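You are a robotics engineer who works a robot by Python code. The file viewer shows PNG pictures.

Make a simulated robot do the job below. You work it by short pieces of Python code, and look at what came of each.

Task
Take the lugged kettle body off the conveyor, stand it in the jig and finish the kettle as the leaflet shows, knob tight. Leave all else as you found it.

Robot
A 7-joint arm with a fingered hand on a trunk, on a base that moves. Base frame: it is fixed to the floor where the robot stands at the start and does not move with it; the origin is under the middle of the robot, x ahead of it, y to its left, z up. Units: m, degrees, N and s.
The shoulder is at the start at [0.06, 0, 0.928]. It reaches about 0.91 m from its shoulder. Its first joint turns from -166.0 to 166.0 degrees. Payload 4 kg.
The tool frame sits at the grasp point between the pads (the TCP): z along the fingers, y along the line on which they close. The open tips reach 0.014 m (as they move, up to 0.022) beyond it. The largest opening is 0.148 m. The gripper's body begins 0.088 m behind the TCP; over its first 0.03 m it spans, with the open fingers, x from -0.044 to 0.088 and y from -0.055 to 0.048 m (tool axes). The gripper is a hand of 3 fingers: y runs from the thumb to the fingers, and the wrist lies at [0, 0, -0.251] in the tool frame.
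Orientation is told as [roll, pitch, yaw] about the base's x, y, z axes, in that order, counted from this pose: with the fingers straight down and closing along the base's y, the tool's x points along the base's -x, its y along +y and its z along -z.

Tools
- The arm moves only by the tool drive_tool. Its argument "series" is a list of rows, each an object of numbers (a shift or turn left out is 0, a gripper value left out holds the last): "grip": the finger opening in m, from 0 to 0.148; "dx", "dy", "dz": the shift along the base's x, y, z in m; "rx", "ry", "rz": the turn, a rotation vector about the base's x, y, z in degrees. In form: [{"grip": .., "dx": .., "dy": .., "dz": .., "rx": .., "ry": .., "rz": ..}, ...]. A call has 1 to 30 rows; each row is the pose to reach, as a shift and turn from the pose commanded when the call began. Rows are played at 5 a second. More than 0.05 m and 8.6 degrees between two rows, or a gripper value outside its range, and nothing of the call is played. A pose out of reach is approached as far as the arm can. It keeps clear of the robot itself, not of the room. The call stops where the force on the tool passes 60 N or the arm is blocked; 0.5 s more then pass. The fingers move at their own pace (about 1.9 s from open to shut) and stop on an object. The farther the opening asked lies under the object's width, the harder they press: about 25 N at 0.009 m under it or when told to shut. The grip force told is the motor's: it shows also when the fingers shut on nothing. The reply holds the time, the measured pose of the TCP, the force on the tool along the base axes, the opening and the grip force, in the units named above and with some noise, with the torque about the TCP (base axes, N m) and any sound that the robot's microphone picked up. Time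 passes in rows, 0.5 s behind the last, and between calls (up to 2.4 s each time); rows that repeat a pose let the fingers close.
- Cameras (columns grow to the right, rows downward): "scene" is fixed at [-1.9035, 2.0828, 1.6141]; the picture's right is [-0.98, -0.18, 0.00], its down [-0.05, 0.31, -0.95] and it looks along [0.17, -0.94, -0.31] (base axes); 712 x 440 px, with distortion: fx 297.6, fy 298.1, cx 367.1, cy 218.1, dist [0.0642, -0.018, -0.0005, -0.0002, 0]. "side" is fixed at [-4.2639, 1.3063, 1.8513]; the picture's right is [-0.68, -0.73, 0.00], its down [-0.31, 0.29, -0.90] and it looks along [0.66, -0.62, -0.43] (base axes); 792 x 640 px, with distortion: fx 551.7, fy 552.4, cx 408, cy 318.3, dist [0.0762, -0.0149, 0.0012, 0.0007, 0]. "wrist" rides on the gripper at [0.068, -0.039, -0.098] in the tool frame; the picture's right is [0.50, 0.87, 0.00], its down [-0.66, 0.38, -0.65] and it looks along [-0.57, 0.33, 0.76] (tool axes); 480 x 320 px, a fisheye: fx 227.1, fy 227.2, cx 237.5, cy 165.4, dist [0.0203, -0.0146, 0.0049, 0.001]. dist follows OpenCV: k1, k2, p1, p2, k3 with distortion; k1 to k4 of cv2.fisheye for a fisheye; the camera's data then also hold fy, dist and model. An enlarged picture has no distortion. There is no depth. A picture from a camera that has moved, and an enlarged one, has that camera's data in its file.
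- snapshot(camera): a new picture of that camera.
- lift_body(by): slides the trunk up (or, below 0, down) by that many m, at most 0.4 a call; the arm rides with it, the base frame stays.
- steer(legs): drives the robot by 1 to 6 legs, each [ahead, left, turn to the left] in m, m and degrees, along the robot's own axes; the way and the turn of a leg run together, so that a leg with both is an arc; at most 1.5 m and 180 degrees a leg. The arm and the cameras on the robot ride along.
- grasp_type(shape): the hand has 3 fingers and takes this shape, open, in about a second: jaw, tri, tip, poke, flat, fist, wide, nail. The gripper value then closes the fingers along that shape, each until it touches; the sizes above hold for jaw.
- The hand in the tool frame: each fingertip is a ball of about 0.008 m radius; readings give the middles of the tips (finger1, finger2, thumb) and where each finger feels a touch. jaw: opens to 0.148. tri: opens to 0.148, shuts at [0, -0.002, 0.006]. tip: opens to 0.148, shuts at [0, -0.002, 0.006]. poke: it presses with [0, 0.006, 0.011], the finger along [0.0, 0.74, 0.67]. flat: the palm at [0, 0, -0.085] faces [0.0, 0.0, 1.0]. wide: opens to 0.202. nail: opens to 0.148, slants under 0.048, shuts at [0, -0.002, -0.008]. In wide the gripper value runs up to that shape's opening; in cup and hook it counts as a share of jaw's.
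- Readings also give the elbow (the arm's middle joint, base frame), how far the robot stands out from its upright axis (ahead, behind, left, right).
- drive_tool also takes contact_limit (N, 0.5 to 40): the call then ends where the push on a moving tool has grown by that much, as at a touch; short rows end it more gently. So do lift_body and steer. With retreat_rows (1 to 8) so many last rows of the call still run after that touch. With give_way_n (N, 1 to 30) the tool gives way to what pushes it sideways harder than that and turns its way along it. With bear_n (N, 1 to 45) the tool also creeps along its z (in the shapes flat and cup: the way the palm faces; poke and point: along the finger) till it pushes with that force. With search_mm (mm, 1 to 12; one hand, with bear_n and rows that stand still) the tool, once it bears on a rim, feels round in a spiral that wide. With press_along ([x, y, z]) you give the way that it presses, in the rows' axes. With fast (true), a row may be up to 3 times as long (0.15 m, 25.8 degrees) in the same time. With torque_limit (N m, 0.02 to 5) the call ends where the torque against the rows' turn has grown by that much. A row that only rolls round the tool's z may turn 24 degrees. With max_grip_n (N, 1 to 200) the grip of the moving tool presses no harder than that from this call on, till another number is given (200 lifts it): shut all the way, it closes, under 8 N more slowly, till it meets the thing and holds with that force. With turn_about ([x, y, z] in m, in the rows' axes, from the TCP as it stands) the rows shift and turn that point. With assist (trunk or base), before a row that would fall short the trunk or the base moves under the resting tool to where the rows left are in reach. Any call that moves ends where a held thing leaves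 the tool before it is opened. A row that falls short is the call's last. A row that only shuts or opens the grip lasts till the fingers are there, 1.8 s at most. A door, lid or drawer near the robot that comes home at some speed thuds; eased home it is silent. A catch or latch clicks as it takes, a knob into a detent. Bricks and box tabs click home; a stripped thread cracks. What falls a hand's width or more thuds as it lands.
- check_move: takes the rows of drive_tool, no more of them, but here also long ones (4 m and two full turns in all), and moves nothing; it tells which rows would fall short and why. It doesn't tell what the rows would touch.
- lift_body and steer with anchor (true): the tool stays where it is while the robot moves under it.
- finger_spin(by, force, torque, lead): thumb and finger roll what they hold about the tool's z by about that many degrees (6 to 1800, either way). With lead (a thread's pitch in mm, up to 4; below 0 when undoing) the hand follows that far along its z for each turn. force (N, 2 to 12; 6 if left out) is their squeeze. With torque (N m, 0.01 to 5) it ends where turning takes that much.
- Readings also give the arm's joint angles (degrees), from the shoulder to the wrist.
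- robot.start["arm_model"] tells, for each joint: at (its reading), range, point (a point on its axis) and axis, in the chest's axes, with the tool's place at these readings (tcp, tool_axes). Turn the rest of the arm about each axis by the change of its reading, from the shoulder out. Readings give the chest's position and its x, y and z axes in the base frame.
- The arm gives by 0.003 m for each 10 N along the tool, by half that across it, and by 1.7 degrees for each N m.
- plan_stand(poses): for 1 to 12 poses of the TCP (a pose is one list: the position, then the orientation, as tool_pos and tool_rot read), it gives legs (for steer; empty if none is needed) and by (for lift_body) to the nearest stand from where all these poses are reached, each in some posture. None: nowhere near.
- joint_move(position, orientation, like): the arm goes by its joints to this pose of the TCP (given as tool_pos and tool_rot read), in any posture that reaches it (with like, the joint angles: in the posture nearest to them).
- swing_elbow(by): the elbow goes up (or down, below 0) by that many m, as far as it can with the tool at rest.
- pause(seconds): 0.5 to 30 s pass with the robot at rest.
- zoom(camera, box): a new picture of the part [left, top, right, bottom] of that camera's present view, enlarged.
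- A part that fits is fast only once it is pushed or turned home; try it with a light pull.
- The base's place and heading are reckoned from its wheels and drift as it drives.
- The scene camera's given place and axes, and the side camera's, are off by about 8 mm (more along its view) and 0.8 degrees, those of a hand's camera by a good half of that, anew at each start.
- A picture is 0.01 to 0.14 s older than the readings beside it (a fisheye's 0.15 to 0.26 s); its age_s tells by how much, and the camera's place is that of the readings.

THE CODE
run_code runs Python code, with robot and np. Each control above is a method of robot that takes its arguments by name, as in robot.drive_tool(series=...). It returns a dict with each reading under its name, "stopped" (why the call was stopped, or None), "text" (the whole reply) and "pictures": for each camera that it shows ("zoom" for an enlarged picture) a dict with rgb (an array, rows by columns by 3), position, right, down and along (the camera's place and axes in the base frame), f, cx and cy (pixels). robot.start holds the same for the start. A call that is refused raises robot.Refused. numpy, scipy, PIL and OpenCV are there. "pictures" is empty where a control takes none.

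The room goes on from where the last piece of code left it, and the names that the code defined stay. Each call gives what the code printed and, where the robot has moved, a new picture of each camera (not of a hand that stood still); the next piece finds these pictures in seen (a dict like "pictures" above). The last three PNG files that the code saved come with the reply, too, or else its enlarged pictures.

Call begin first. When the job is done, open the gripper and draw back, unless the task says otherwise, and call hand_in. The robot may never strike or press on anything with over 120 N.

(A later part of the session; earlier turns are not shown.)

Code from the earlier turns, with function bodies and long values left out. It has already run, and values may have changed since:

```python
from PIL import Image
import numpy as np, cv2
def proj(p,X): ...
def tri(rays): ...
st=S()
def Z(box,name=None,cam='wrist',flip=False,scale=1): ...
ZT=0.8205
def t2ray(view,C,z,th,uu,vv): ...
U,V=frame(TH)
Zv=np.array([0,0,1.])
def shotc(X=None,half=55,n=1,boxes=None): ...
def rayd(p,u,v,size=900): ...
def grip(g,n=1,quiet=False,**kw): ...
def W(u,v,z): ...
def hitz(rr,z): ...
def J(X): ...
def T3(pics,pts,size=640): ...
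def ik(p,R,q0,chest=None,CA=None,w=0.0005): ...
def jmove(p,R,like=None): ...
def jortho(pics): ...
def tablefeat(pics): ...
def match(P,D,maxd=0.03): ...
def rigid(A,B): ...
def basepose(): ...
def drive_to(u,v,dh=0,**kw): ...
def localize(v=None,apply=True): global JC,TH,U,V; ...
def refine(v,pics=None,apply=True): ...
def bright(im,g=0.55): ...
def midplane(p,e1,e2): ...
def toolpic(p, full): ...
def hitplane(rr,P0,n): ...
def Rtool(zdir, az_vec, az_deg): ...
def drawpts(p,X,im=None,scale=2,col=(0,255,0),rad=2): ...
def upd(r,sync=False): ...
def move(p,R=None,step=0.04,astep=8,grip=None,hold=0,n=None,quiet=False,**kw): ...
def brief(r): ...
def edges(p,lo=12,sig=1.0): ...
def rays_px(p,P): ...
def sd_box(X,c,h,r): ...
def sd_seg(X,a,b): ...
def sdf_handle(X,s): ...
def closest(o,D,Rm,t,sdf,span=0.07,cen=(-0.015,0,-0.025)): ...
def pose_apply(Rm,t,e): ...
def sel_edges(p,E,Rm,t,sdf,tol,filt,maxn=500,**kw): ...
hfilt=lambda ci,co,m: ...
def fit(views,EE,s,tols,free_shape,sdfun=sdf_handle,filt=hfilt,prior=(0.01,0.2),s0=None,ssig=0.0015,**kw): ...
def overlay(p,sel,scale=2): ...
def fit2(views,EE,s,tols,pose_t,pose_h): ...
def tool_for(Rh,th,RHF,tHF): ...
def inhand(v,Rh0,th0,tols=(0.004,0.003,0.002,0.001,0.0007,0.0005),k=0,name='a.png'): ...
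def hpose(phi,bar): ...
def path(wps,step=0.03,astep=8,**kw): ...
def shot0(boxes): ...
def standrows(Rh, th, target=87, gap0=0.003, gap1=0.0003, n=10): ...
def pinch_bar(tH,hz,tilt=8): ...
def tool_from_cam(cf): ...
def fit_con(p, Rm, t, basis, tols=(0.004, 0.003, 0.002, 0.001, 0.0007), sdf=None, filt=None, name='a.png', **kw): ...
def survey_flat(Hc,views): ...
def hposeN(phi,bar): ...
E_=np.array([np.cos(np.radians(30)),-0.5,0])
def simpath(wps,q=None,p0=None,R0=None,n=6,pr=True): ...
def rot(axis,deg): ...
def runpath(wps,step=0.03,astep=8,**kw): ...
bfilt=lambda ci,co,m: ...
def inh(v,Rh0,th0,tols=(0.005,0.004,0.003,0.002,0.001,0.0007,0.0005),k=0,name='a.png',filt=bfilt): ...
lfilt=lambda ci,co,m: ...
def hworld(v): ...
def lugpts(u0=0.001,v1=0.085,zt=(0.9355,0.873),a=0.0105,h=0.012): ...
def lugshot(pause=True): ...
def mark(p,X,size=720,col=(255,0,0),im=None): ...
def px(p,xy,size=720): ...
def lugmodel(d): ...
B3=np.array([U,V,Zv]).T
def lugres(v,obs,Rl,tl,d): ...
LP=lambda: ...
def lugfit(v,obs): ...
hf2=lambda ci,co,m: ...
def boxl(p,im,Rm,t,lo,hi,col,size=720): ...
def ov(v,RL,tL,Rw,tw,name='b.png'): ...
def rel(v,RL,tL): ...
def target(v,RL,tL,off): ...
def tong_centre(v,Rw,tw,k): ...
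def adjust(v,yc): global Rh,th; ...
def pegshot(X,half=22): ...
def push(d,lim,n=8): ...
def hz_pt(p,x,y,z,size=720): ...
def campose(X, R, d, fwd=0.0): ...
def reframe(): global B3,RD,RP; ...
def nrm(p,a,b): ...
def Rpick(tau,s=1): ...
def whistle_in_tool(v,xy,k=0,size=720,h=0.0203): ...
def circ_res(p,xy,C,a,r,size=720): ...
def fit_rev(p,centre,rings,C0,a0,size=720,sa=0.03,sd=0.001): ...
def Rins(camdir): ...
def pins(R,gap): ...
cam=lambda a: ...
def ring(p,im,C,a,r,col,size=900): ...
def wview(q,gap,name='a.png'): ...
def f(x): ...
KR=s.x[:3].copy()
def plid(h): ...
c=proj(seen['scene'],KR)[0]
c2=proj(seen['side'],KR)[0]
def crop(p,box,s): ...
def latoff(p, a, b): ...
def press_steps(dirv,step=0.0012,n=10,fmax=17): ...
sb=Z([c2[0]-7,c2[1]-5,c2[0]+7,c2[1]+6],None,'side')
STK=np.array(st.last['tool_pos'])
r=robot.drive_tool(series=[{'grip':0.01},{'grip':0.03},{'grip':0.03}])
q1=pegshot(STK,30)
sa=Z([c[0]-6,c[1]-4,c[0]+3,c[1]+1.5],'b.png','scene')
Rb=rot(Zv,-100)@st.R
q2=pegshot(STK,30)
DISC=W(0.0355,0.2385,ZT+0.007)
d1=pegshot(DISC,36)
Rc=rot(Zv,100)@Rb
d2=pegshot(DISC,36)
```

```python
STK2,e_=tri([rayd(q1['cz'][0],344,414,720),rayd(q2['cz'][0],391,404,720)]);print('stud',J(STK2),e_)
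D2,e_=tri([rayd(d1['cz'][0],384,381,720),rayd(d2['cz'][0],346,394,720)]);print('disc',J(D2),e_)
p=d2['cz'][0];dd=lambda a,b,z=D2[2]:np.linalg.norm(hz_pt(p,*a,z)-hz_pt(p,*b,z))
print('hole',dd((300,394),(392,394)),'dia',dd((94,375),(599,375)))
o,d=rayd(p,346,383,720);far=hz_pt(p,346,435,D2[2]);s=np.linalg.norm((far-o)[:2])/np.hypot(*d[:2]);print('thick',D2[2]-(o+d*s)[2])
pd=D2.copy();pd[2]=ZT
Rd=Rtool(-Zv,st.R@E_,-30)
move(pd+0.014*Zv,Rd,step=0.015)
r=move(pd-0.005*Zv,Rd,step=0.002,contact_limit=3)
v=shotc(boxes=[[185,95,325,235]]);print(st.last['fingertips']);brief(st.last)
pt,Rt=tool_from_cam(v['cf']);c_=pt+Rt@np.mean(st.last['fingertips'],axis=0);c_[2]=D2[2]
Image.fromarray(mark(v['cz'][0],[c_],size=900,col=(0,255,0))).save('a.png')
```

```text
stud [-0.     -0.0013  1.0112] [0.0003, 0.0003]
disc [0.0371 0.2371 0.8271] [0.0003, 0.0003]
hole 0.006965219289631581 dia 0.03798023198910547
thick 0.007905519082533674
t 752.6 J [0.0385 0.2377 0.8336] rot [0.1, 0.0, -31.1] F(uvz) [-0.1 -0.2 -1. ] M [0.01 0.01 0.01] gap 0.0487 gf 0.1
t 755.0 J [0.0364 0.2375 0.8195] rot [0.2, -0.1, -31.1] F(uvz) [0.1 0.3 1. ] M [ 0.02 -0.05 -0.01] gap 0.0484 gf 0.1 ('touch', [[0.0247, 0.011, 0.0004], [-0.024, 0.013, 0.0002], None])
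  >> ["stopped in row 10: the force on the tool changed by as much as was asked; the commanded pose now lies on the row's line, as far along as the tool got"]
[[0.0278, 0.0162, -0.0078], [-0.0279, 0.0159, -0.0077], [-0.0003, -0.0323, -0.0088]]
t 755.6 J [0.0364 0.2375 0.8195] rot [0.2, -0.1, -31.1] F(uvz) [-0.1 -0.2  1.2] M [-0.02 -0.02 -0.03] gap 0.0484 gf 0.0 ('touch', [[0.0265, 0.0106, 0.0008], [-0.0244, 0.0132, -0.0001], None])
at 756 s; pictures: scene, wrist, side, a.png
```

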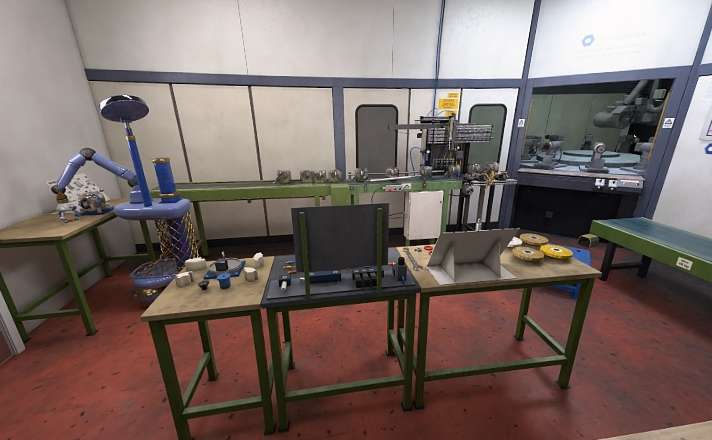

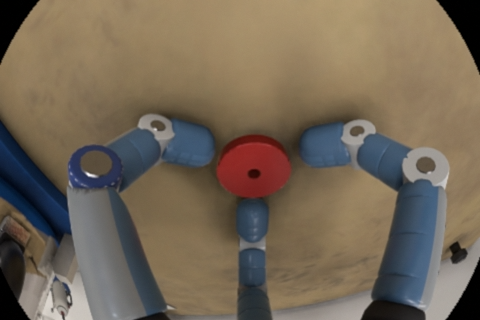

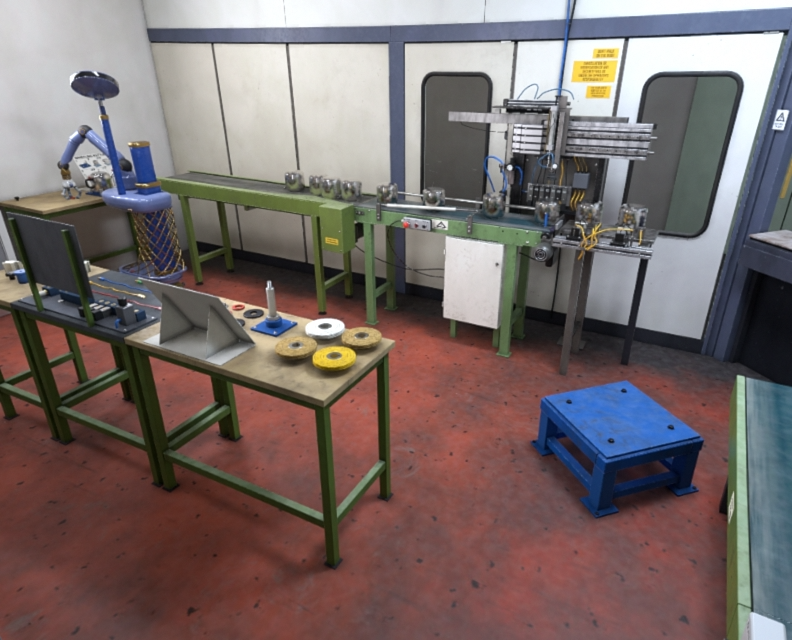

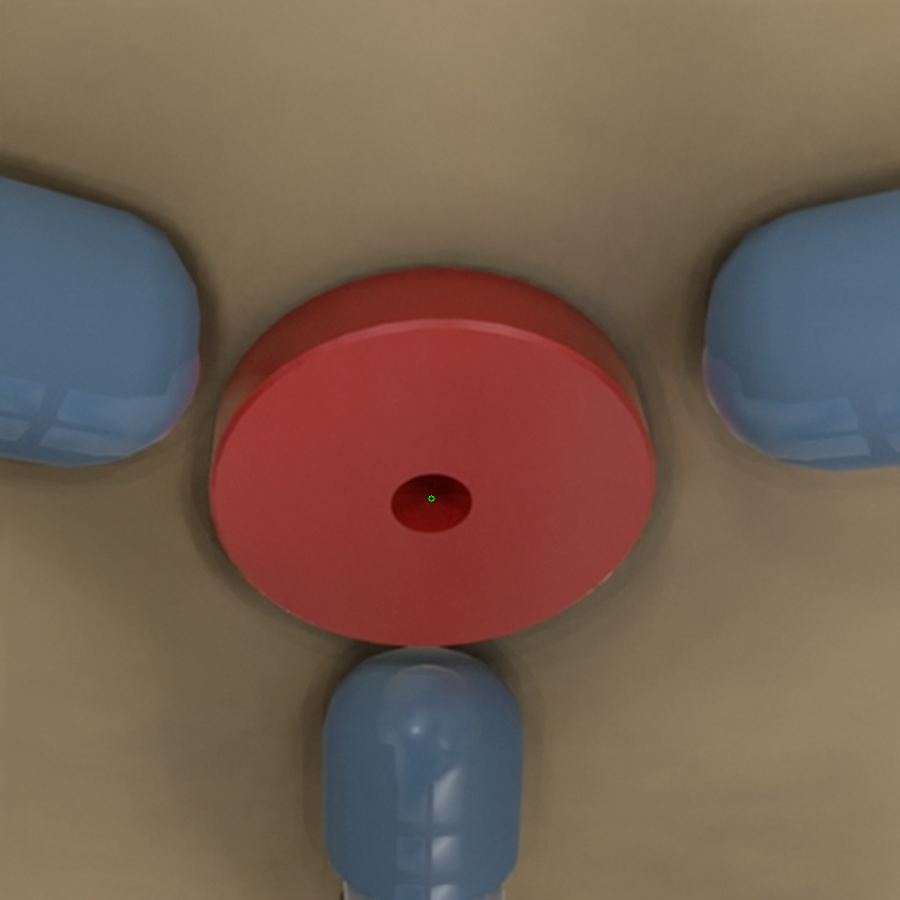

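```python
r=robot.drive_tool(series=[{'grip':0.0}]*3,max_grip_n=5,bear_n=3);upd(r,True);brief(r);print(r['fingertips'])
r=upd(robot.pause(seconds=0.7));brief(r);print(r['fingertips'])
move(st.p+0.01*Zv,st.R,step=0.004)
va=shotc(boxes=[[185,95,325,235]]);brief(st.last)
upd(robot.pause(seconds=4))
v=shotc(boxes=[[185,95,325,235]]);print(st.last['fingertips']);brief(st.last)
Image.fromarray(np.hstack([mark(q['cz'][0],[D2]) for q in (va,v)])).save('a.png')
c3=proj(seen['side'],D2)[0];a_=Z([c3[0]-6,c3[1]-5,c3[0]+6,c3[1]+4],'b.png','side')
```

```text
t 757.3 J [0.0376 0.2384 0.8195] rot [0.2, -0.1, -31.0] F(uvz) [ 0.2 -0.1  2.3] M [ 0.02 -0.04  0.  ] gap 0.034 gf 5.0 ('touch', [[0.0147, 0.0096, -0.007], [-0.0158, 0.0083, -0.0076], [-0.0004, -0.0206, -0.0067]])
[[0.0213, 0.0113, -0.0084], [-0.0209, 0.0112, -0.0092], [-0.0005, -0.0252, -0.0088]]
t 758.0 J [0.0376 0.2384 0.8195] rot [0.2, -0.2, -31.0] F(uvz) [-0.5 -0.4  3.8] M [-0.01  0.01  0.02] gap 0.034 gf 4.7 ('touch', [[0.0156, 0.009, -0.008], [-0.0155, 0.0089, -0.007], [-0.0002, -0.0194, -0.0064]])
[[0.0213, 0.0113, -0.0084], [-0.0209, 0.0112, -0.0092], [-0.0005, -0.0252, -0.0088]]
t 758.9 J [0.0368 0.2383 0.8283] rot [0.2, -0.1, -31.0] F(uvz) [-0.1 -0.1 -1. ] M [ 0.01 -0.01  0.04] gap 0.0335 gf 5.3 ('touch', [[0.0162, 0.0095, -0.0083], [-0.0162, 0.0092, -0.0078], [0.0003, -0.0187, -0.0072]])
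t 759.4 J [0.0369 0.2385 0.8282] rot [0.2, -0.1, -31.0] F(uvz) [ 0.1 -0.  -0.3] M [0.   0.   0.01] gap 0.0335 gf 5.1 ('touch', [[0.0154, 0.0092, -0.0078], [-0.0161, 0.0088, -0.0084], [0.0002, -0.0191, -0.0078]])
[[0.0212, 0.0112, -0.0089], [-0.0214, 0.0111, -0.0089], [-0.0007, -0.0247, -0.0069]]
t 763.9 J [0.0369 0.2385 0.8282] rot [0.2, -0.1, -31.0] F(uvz) [-0.1  0.  -0.5] M [-0.04  0.01 -0.02] gap 0.0338 gf 5.5 ('touch', [[0.0158, 0.0079, -0.0088], [-0.0165, 0.0083, -0.0092], [-0.0001, -0.0185, -0.0083]])
at 764 s; pictures: scene, wrist, side, a.png, b.png
```

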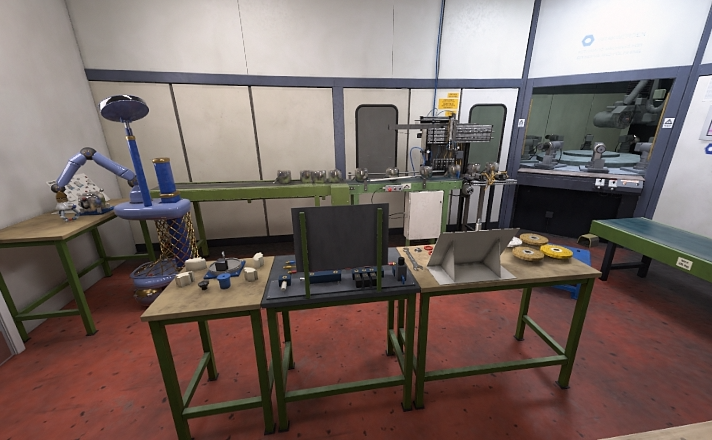

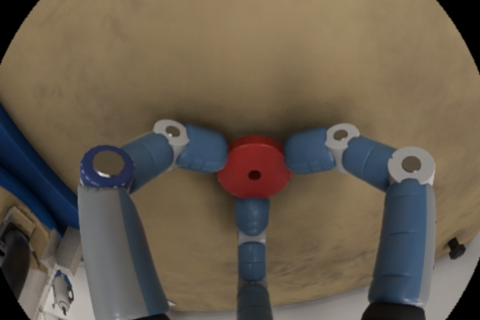

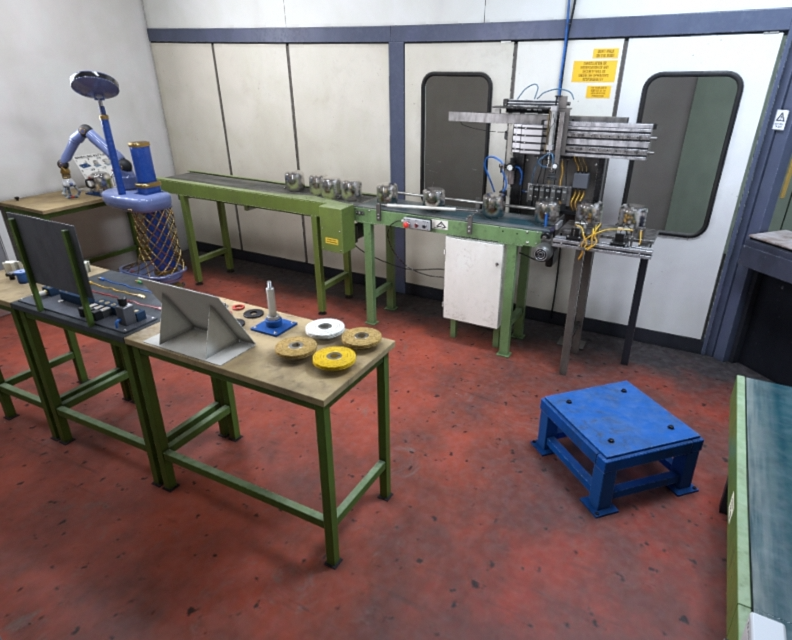

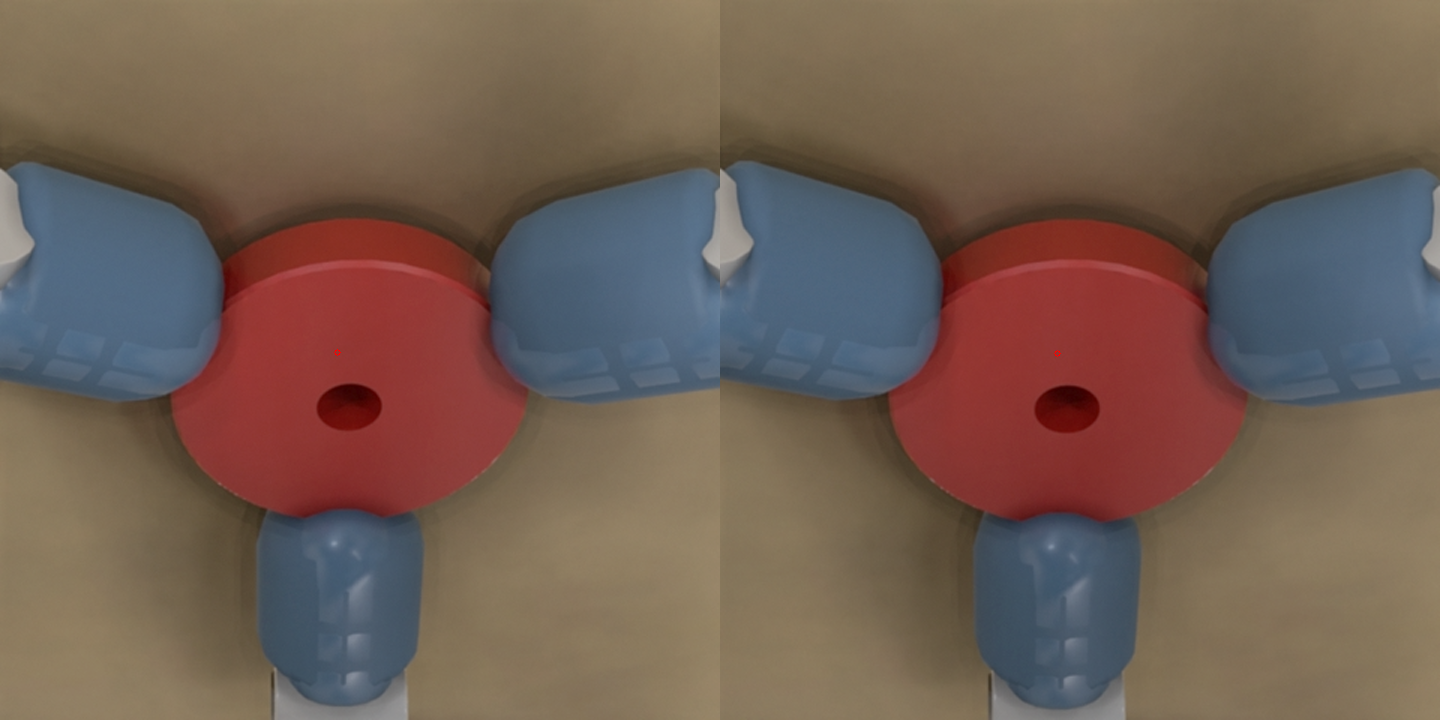

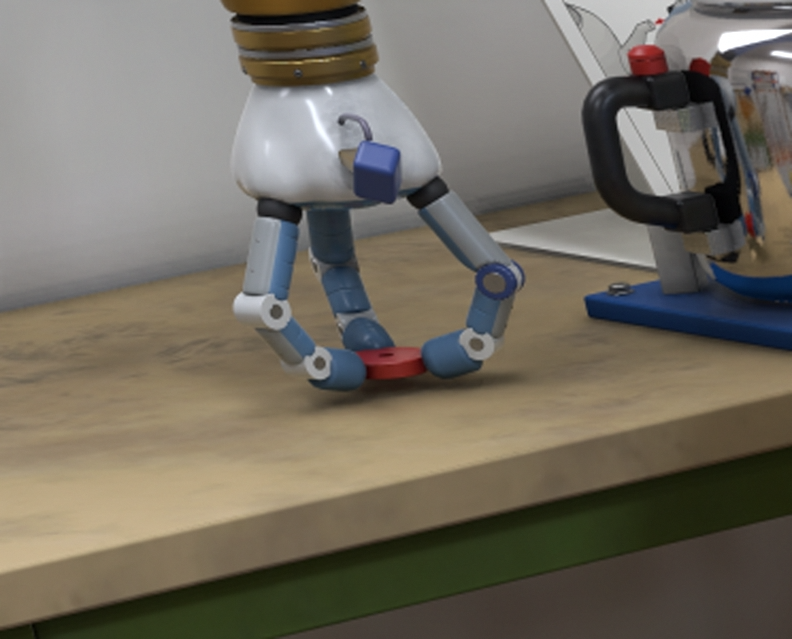

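```python
STK=STK2.copy()
pT=toolpic(v['z'][0],v['full']);o,d=rayd(pT,347,409,720);hT=o+d*(-0.009-o[2])/d[2];print(hT)
pq=lambda h,R:STK+h*Zv-R@np.array([hT[0],hT[1],-0.001])
runpath([(W(0.037,0.238,1.05),Rd),(pq(0.042,Rd),Rd)],step=0.02)
BD=[205,85,305,185]
e1=shotc(boxes=[BD]);brief(st.last)
Image.fromarray(mark(e1['cz'][0],[STK],size=900)).save('a.png')
```

```text
[ 0.0002 -0.0001 -0.009 ]
t 769.4 J [-0.0007 -0.0012  1.0501] rot [-0.1, -0.1, -30.7] F(uvz) [-0.9 -0.1 -0.3] M [-0.01  0.01  0.  ] gap 0.0328 gf 4.9 ('touch', [[0.0166, 0.0085, -0.0087], [-0.0156, 0.009, -0.0075], [0.0004, -0.0195, -0.0083]])
t 769.9 J [-0.0005 -0.0009  1.0501] rot [-0.2, -0.1, -30.3] F(uvz) [0.2 0.3 0.3] M [ 0.02  0.   -0.01] gap 0.0328 gf 4.6 ('touch', [[0.016, 0.0081, -0.0085], [-0.0156, 0.0083, -0.008], [0.0002, -0.0194, -0.0083]])
at 770 s; pictures: scene, wrist, side, a.png
```

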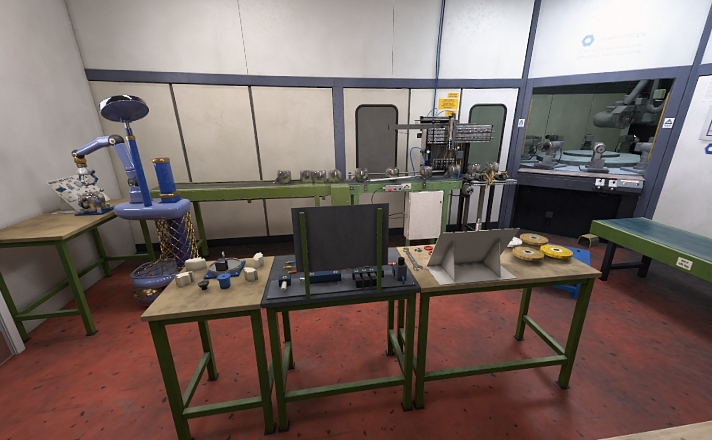

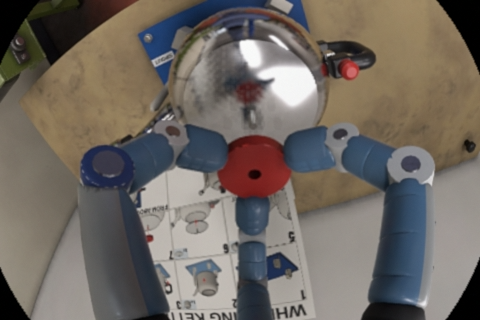

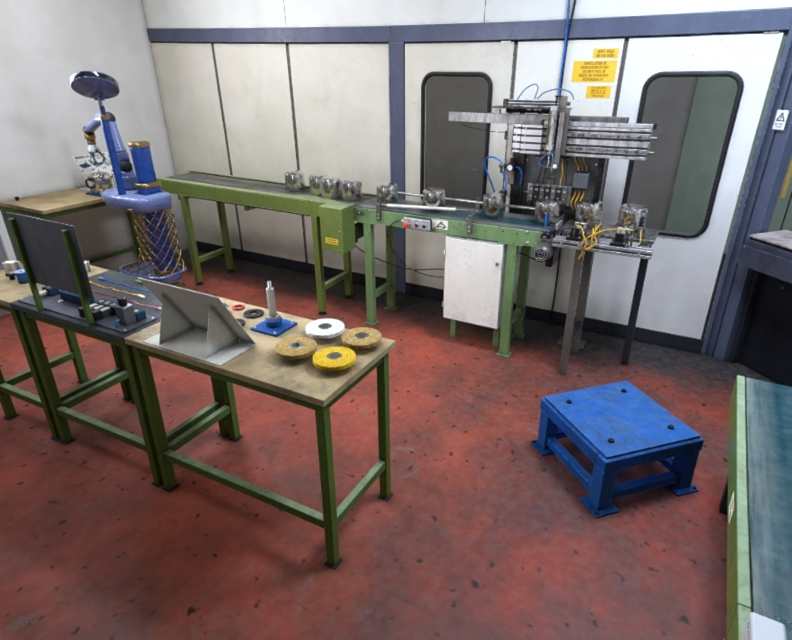

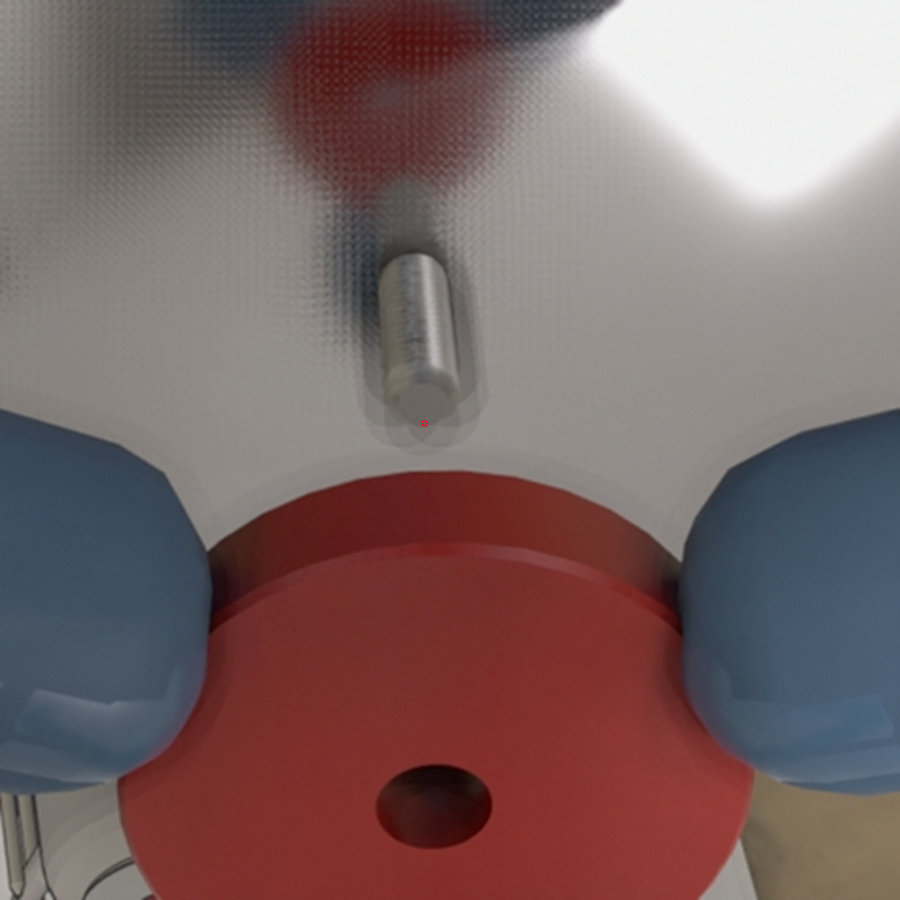

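```python
pt,Rt=tool_from_cam(e1['cf']);pT=toolpic(e1['z'][0],e1['full'])
o,d=rayd(pT,434,806,900);hT=o+d*(-0.009-o[2])/d[2]
o,d=rayd(pT,424,402,900)
for zt in (0.0385,0.0395,0.0405):
    sT=o+d*(zt-o[2])/d[2];print(zt,np.round((Rt@(sT-hT))@B3*1000,2),J(pt),J(st.p))
sT=o+d*(0.040-o[2])/d[2];off=Rt@(sT-hT);off[2]=0
move(st.p+off-0.036*Zv,st.R,step=0.006)
v=shotc(boxes=[BD]);brief(st.last)
c=proj(seen['scene'],STK)[0];c2=proj(seen['side'],STK)[0]
sa=Z([c[0]-6,c[1]-3,c[0]+3,c[1]+3],None,'scene');sb=Z([c2[0]-7,c2[1]-5,c2[0]+7,c2[1]+6],None,'side')
crop(sa,(170,110,370,250),5).save('a.png');crop(sb,(290,260,490,400),5).save('b.png')
Image.fromarray(mark(v['cz'][0],[STK],size=900)).save('c.png')
```

```text
0.0385 [  1.57   1.17 -47.51] [-0.0032 -0.0022  1.0505] [ 0.0002 -0.0014  1.0522]
0.0395 [  2.17   1.04 -48.51] [-0.0032 -0.0022  1.0505] [ 0.0002 -0.0014  1.0522]
0.0405 [  2.77   0.9  -49.51] [-0.0032 -0.0022  1.0505] [ 0.0002 -0.0014  1.0522]
t 771.6 J [ 0.0017 -0.0001  1.0141] rot [-0.2, -0.1, -30.6] F(uvz) [-0.1  0.3  0.2] M [-0.01  0.01  0.03] gap 0.0329 gf 5.1 ('touch', [[0.0147, 0.0085, -0.0096], [-0.0158, 0.008, -0.0076], [0.0001, -0.0189, -0.0079]])
t 772.1 J [ 0.0018 -0.      1.0142] rot [-0.2, -0.1, -30.6] F(uvz) [ 0.   0.2 -0.3] M [ 0.02 -0.02  0.02] gap 0.0329 gf 4.9 ('touch', [[0.0158, 0.0079, -0.0087], [-0.0154, 0.0095, -0.0085], [0.0002, -0.0192, -0.0077]])
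at 772 s; pictures: scene, wrist, side, a.png, b.png, c.png
```

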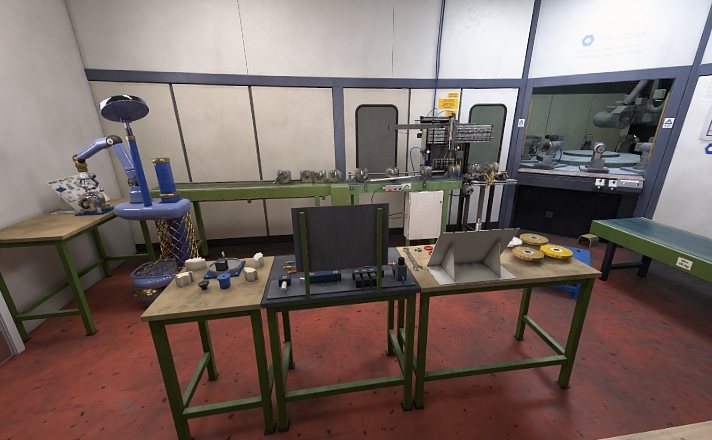

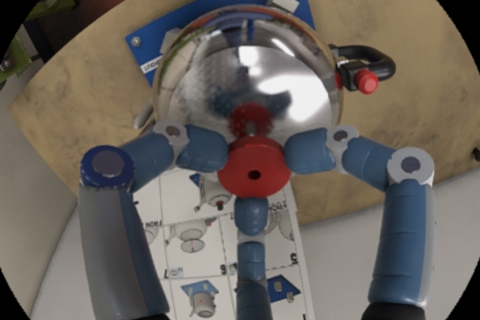

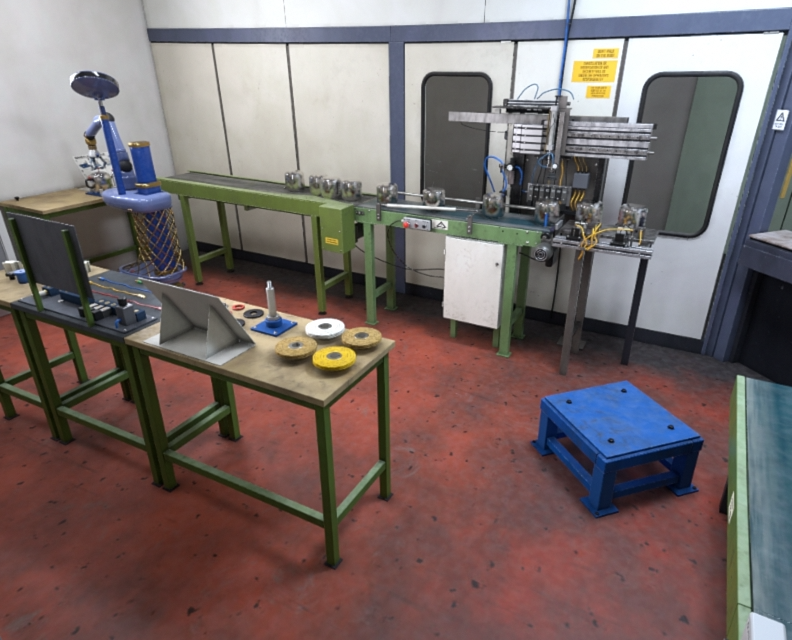

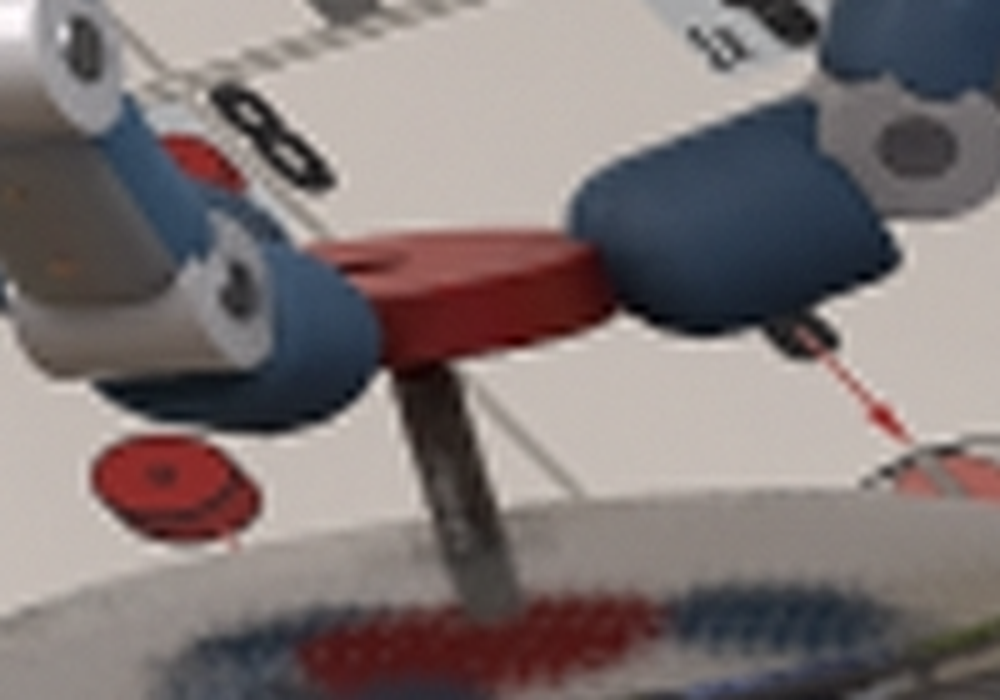

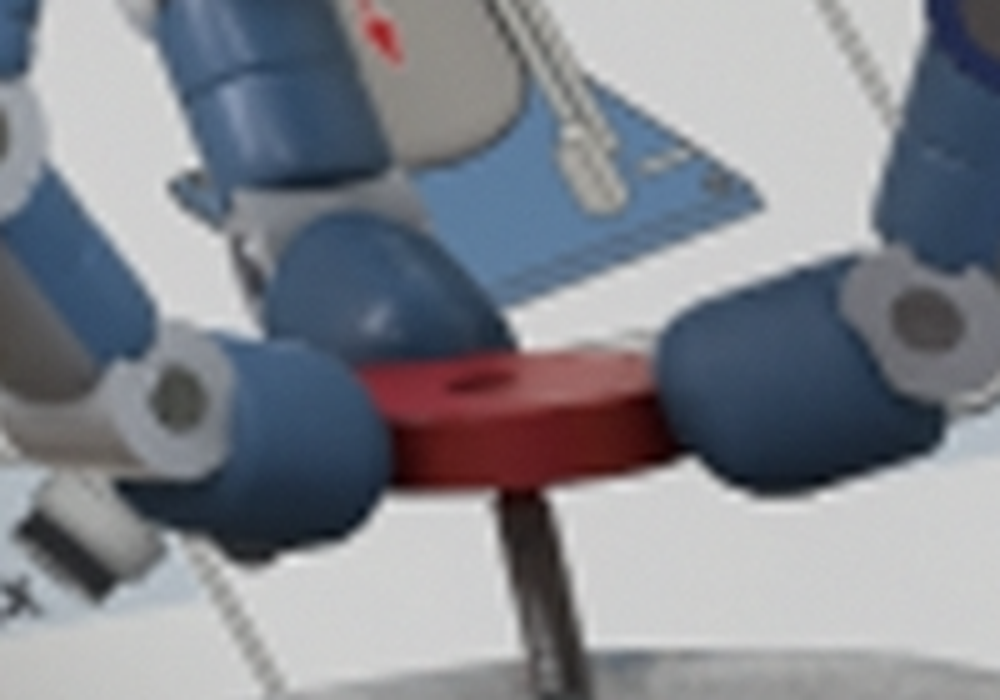

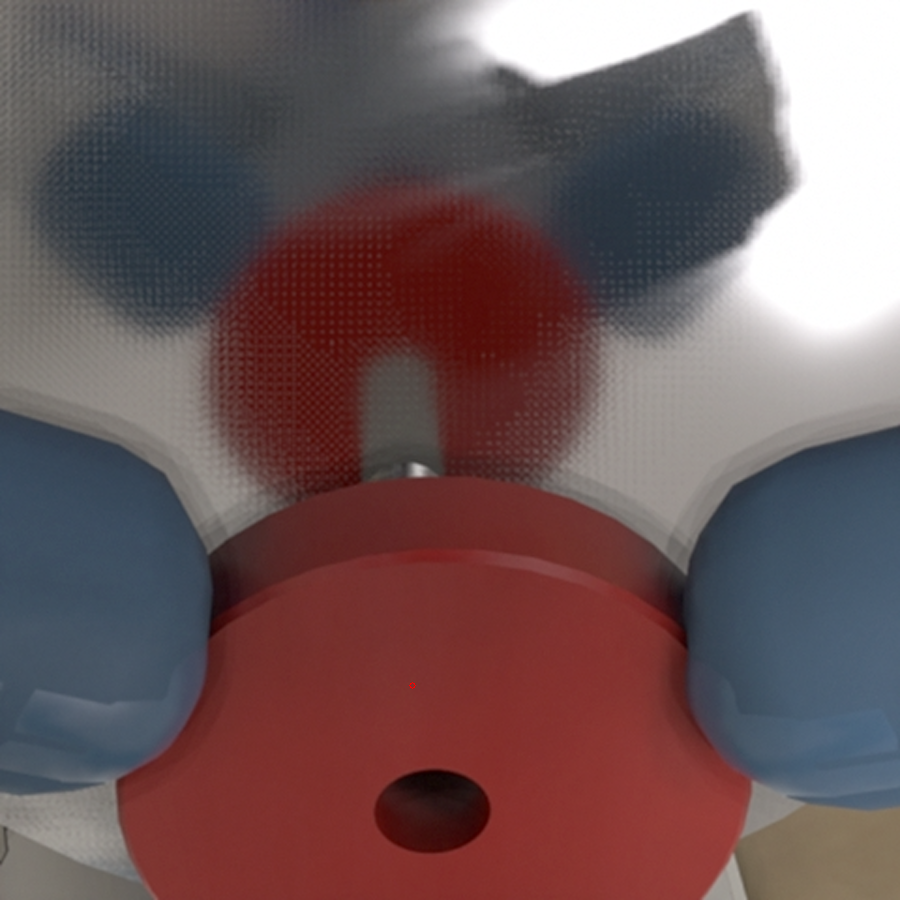

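```python
KR_=KR;KR=STK
print(latoff(sb,(290+483/5,260+381/5),(290+522/5,260+500/5)),latoff(sb,(290+483/5,260+381/5),(290+548/5,260+640/5)))
print(latoff(sa,(170+370/5,110+266/5),(170+425/5,110+375/5)),latoff(sa,(170+370/5,110+266/5),(170+475/5,110+550/5)))
KR=KR_
pt,Rt=tool_from_cam(v['cf']);pT=toolpic(v['z'][0],v['full'])
o,d=rayd(pT,432,811,900);hT=o+d*(-0.009-o[2])/d[2]
o,d=rayd(pT,405,462,900)
for zt in (0.0228,0.0238,0.0248):
    sT=o+d*(zt-o[2])/d[2]-0.003*E_;print(zt,np.round((Rt@(sT-hT))@B3*1000,2))
```

```text
(array([0.56, 0.83, 0.  ]), -1.03, -11.76) (array([0.56, 0.83, 0.  ]), -0.45, -25.46)
(array([0.83, 0.55, 0.  ]), -1.88, -11.78) (array([0.83, 0.55, 0.  ]), -1.89, -30.26)
0.0228 [ -1.01  -0.16 -31.8 ]
0.0238 [ -0.38  -0.32 -32.8 ]
0.0248 [  0.25  -0.48 -33.8 ]
at 772 s; pictures: none, as the robot has not moved
```

```python
move(st.p-0.0014*U,st.R,n=2,quiet=True)
r=move(st.p-0.026*Zv,st.R,step=0.001,contact_limit=2)
v=shotc(boxes=[[205,115,305,215]]);brief(st.last)
sa=Z([c[0]-6,c[1]-3,c[0]+3,c[1]+3],None,'scene');sb=Z([c2[0]-7,c2[1]-5,c2[0]+7,c2[1]+6],None,'side')
crop(sb,(290,260,490,440),5).save('b.png')
Image.fromarray(mark(v['cz'][0],[STK],size=900)).save('c.png')
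```

```text
t 778.7 J [-0.0005 -0.001   0.992 ] rot [-0.1, -0.1, -30.6] F(uvz) [-0.5 -1.1  1.3] M [ 0.04  0.01 -0.02] gap 0.0328 gf 5.3 ('touch', [[0.016, 0.0089, -0.0074], [-0.0158, 0.0091, -0.0083], [0.0, -0.019, -0.0086]])
  >> ["stopped in row 26: the force on the tool changed by as much as was asked; the commanded pose now lies on the row's line, as far along as the tool got"]
t 779.2 J [-0.0005 -0.001   0.992 ] rot [-0.1, -0.1, -30.6] F(uvz) [-0.   0.5  0.9] M [ 0.02 -0.01  0.02] gap 0.0328 gf 4.7 ('touch', [[0.0157, 0.0098, -0.0074], [-0.0165, 0.0085, -0.0081], [0.0003, -0.0193, -0.0084]])
at 779 s; pictures: scene, wrist, side, b.png, c.png
```

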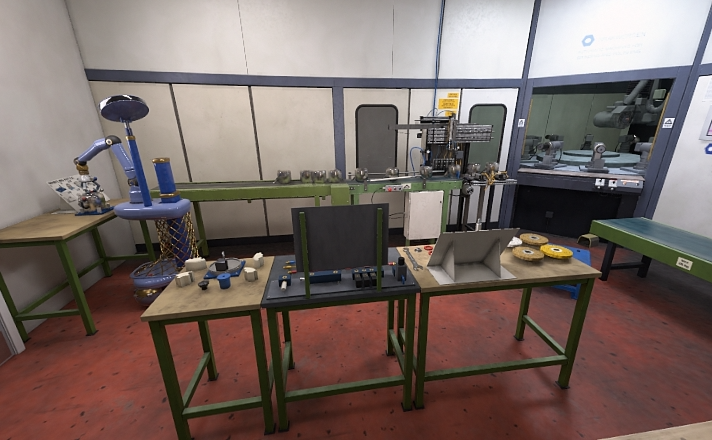

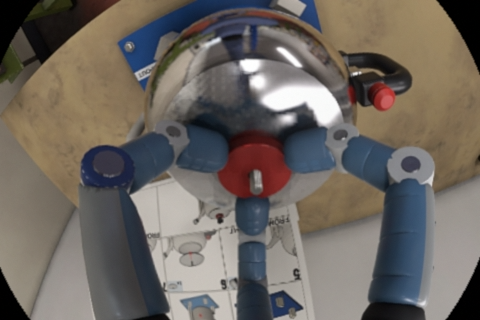

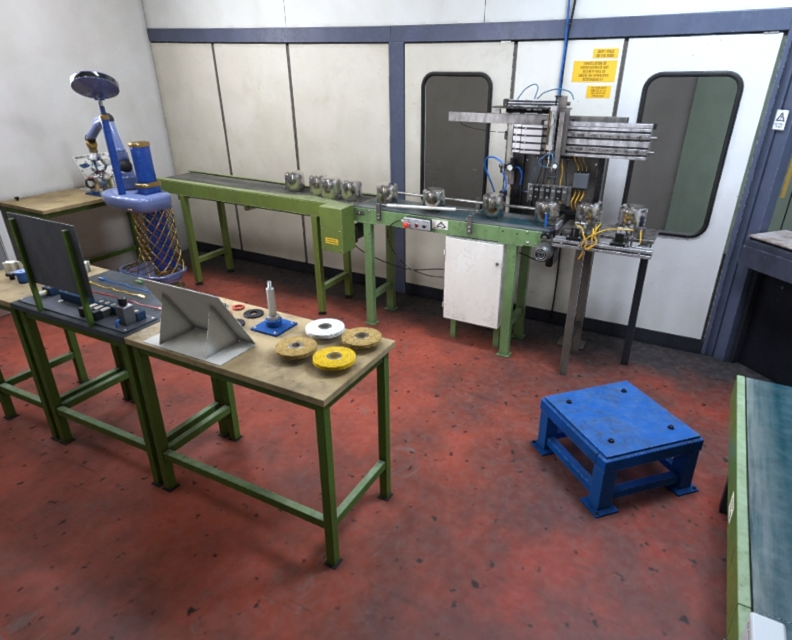

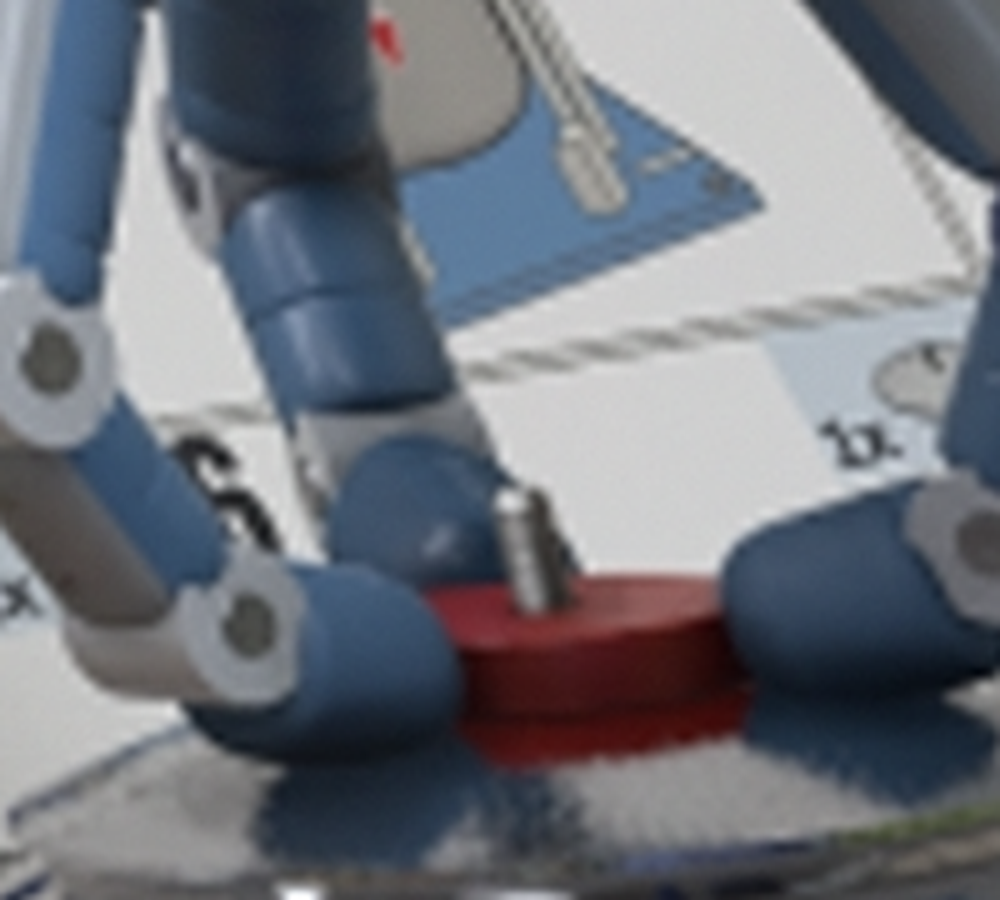

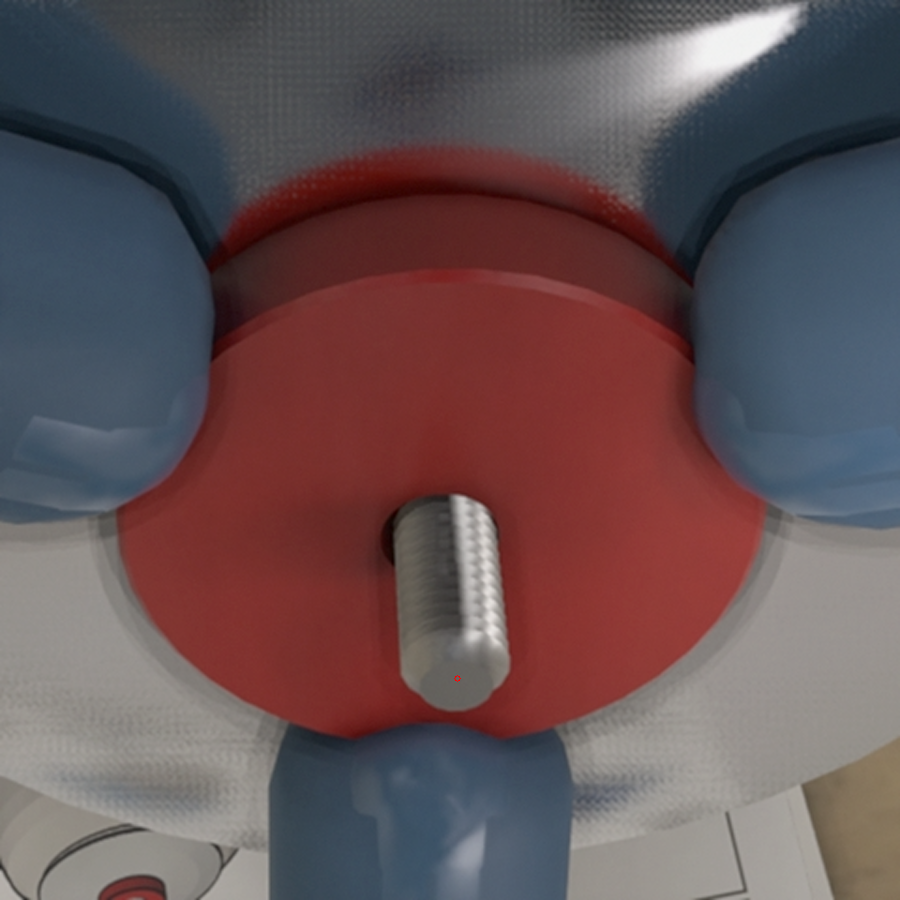

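```python
r=robot.drive_tool(series=[{'grip':0.038},{'grip':0.044},{'grip':0.044}]);upd(r);brief(r)
move(st.p+0.016*Zv+0.0004*V,st.R,step=0.006)
grip(0.015,n=2)
r=move(st.p-0.012*Zv,st.R,step=0.0015,contact_limit=3)
r=press_steps(-Zv,step=0.0015,n=8,fmax=15)
v=shot0([[205,115,305,215]]);Image.fromarray(mark(v['cz'][0],[STK],size=900)).save('c.png')
sb=Z([c2[0]-7,c2[1]-5,c2[0]+7,c2[1]+6],None,'side');crop(sb,(290,260,490,440),5).save('b.png')
```

```text
t 780.6 J [-0.0005 -0.001   0.9917] rot [-0.1, -0.1, -30.6] F(uvz) [-0.1 -0.1  0.5] M [ 0.01 -0.03  0.  ] gap 0.0466 gf 0.1
t 781.5 J [ 0.0002 -0.0008  1.007 ] rot [0.0, -0.2, -30.6] F(uvz) [0.2 0.6 0.5] M [-0.01  0.    0.02] gap 0.0466 gf 0.1
t 783.3 J [ 0.0003 -0.001   1.0067] rot [-0.1, -0.1, -30.6] F(uvz) [-0.1  0.  -0.1] M [-0.02  0.01  0.01] gap 0.0146 gf 0.1
[[0.0135, 0.007, -0.007], [-0.0129, 0.0072, -0.0079], [0.0001, -0.0164, -0.0081]] []
t 785.6 J [0.0006 0.0009 1.0003] rot [-0.1, -0.1, -30.6] F(uvz) [-0.5 -0.5  0.6] M [0.04 0.04 0.  ] gap 0.0148 gf 0.1 ('touch', [None, [-0.0138, 0.0074, 0.0001], [0.0002, -0.0153, 0.0003]])
  >> ["stopped in row 9: the force on the tool changed by as much as was asked; the commanded pose now lies on the row's line, as far along as the tool got"]
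[0.0007 0.0009 1.0002] [-0.4 -0.2  3.6] 0.1 0.0149 [] None
[0.0007 0.001  1.0002] [-0.4 -0.3  8.7] 0.1 0.0149 [] None
[0.0007 0.0011 1.    ] [-0.4 -0.  10.6] 0.0 0.0153 [] None
[0.0006 0.001  0.9998] [-0.7 -0.4 16.8] 0.0 0.0156 [] None
at 789 s; pictures: scene, wrist, side, c.png, b.png
```

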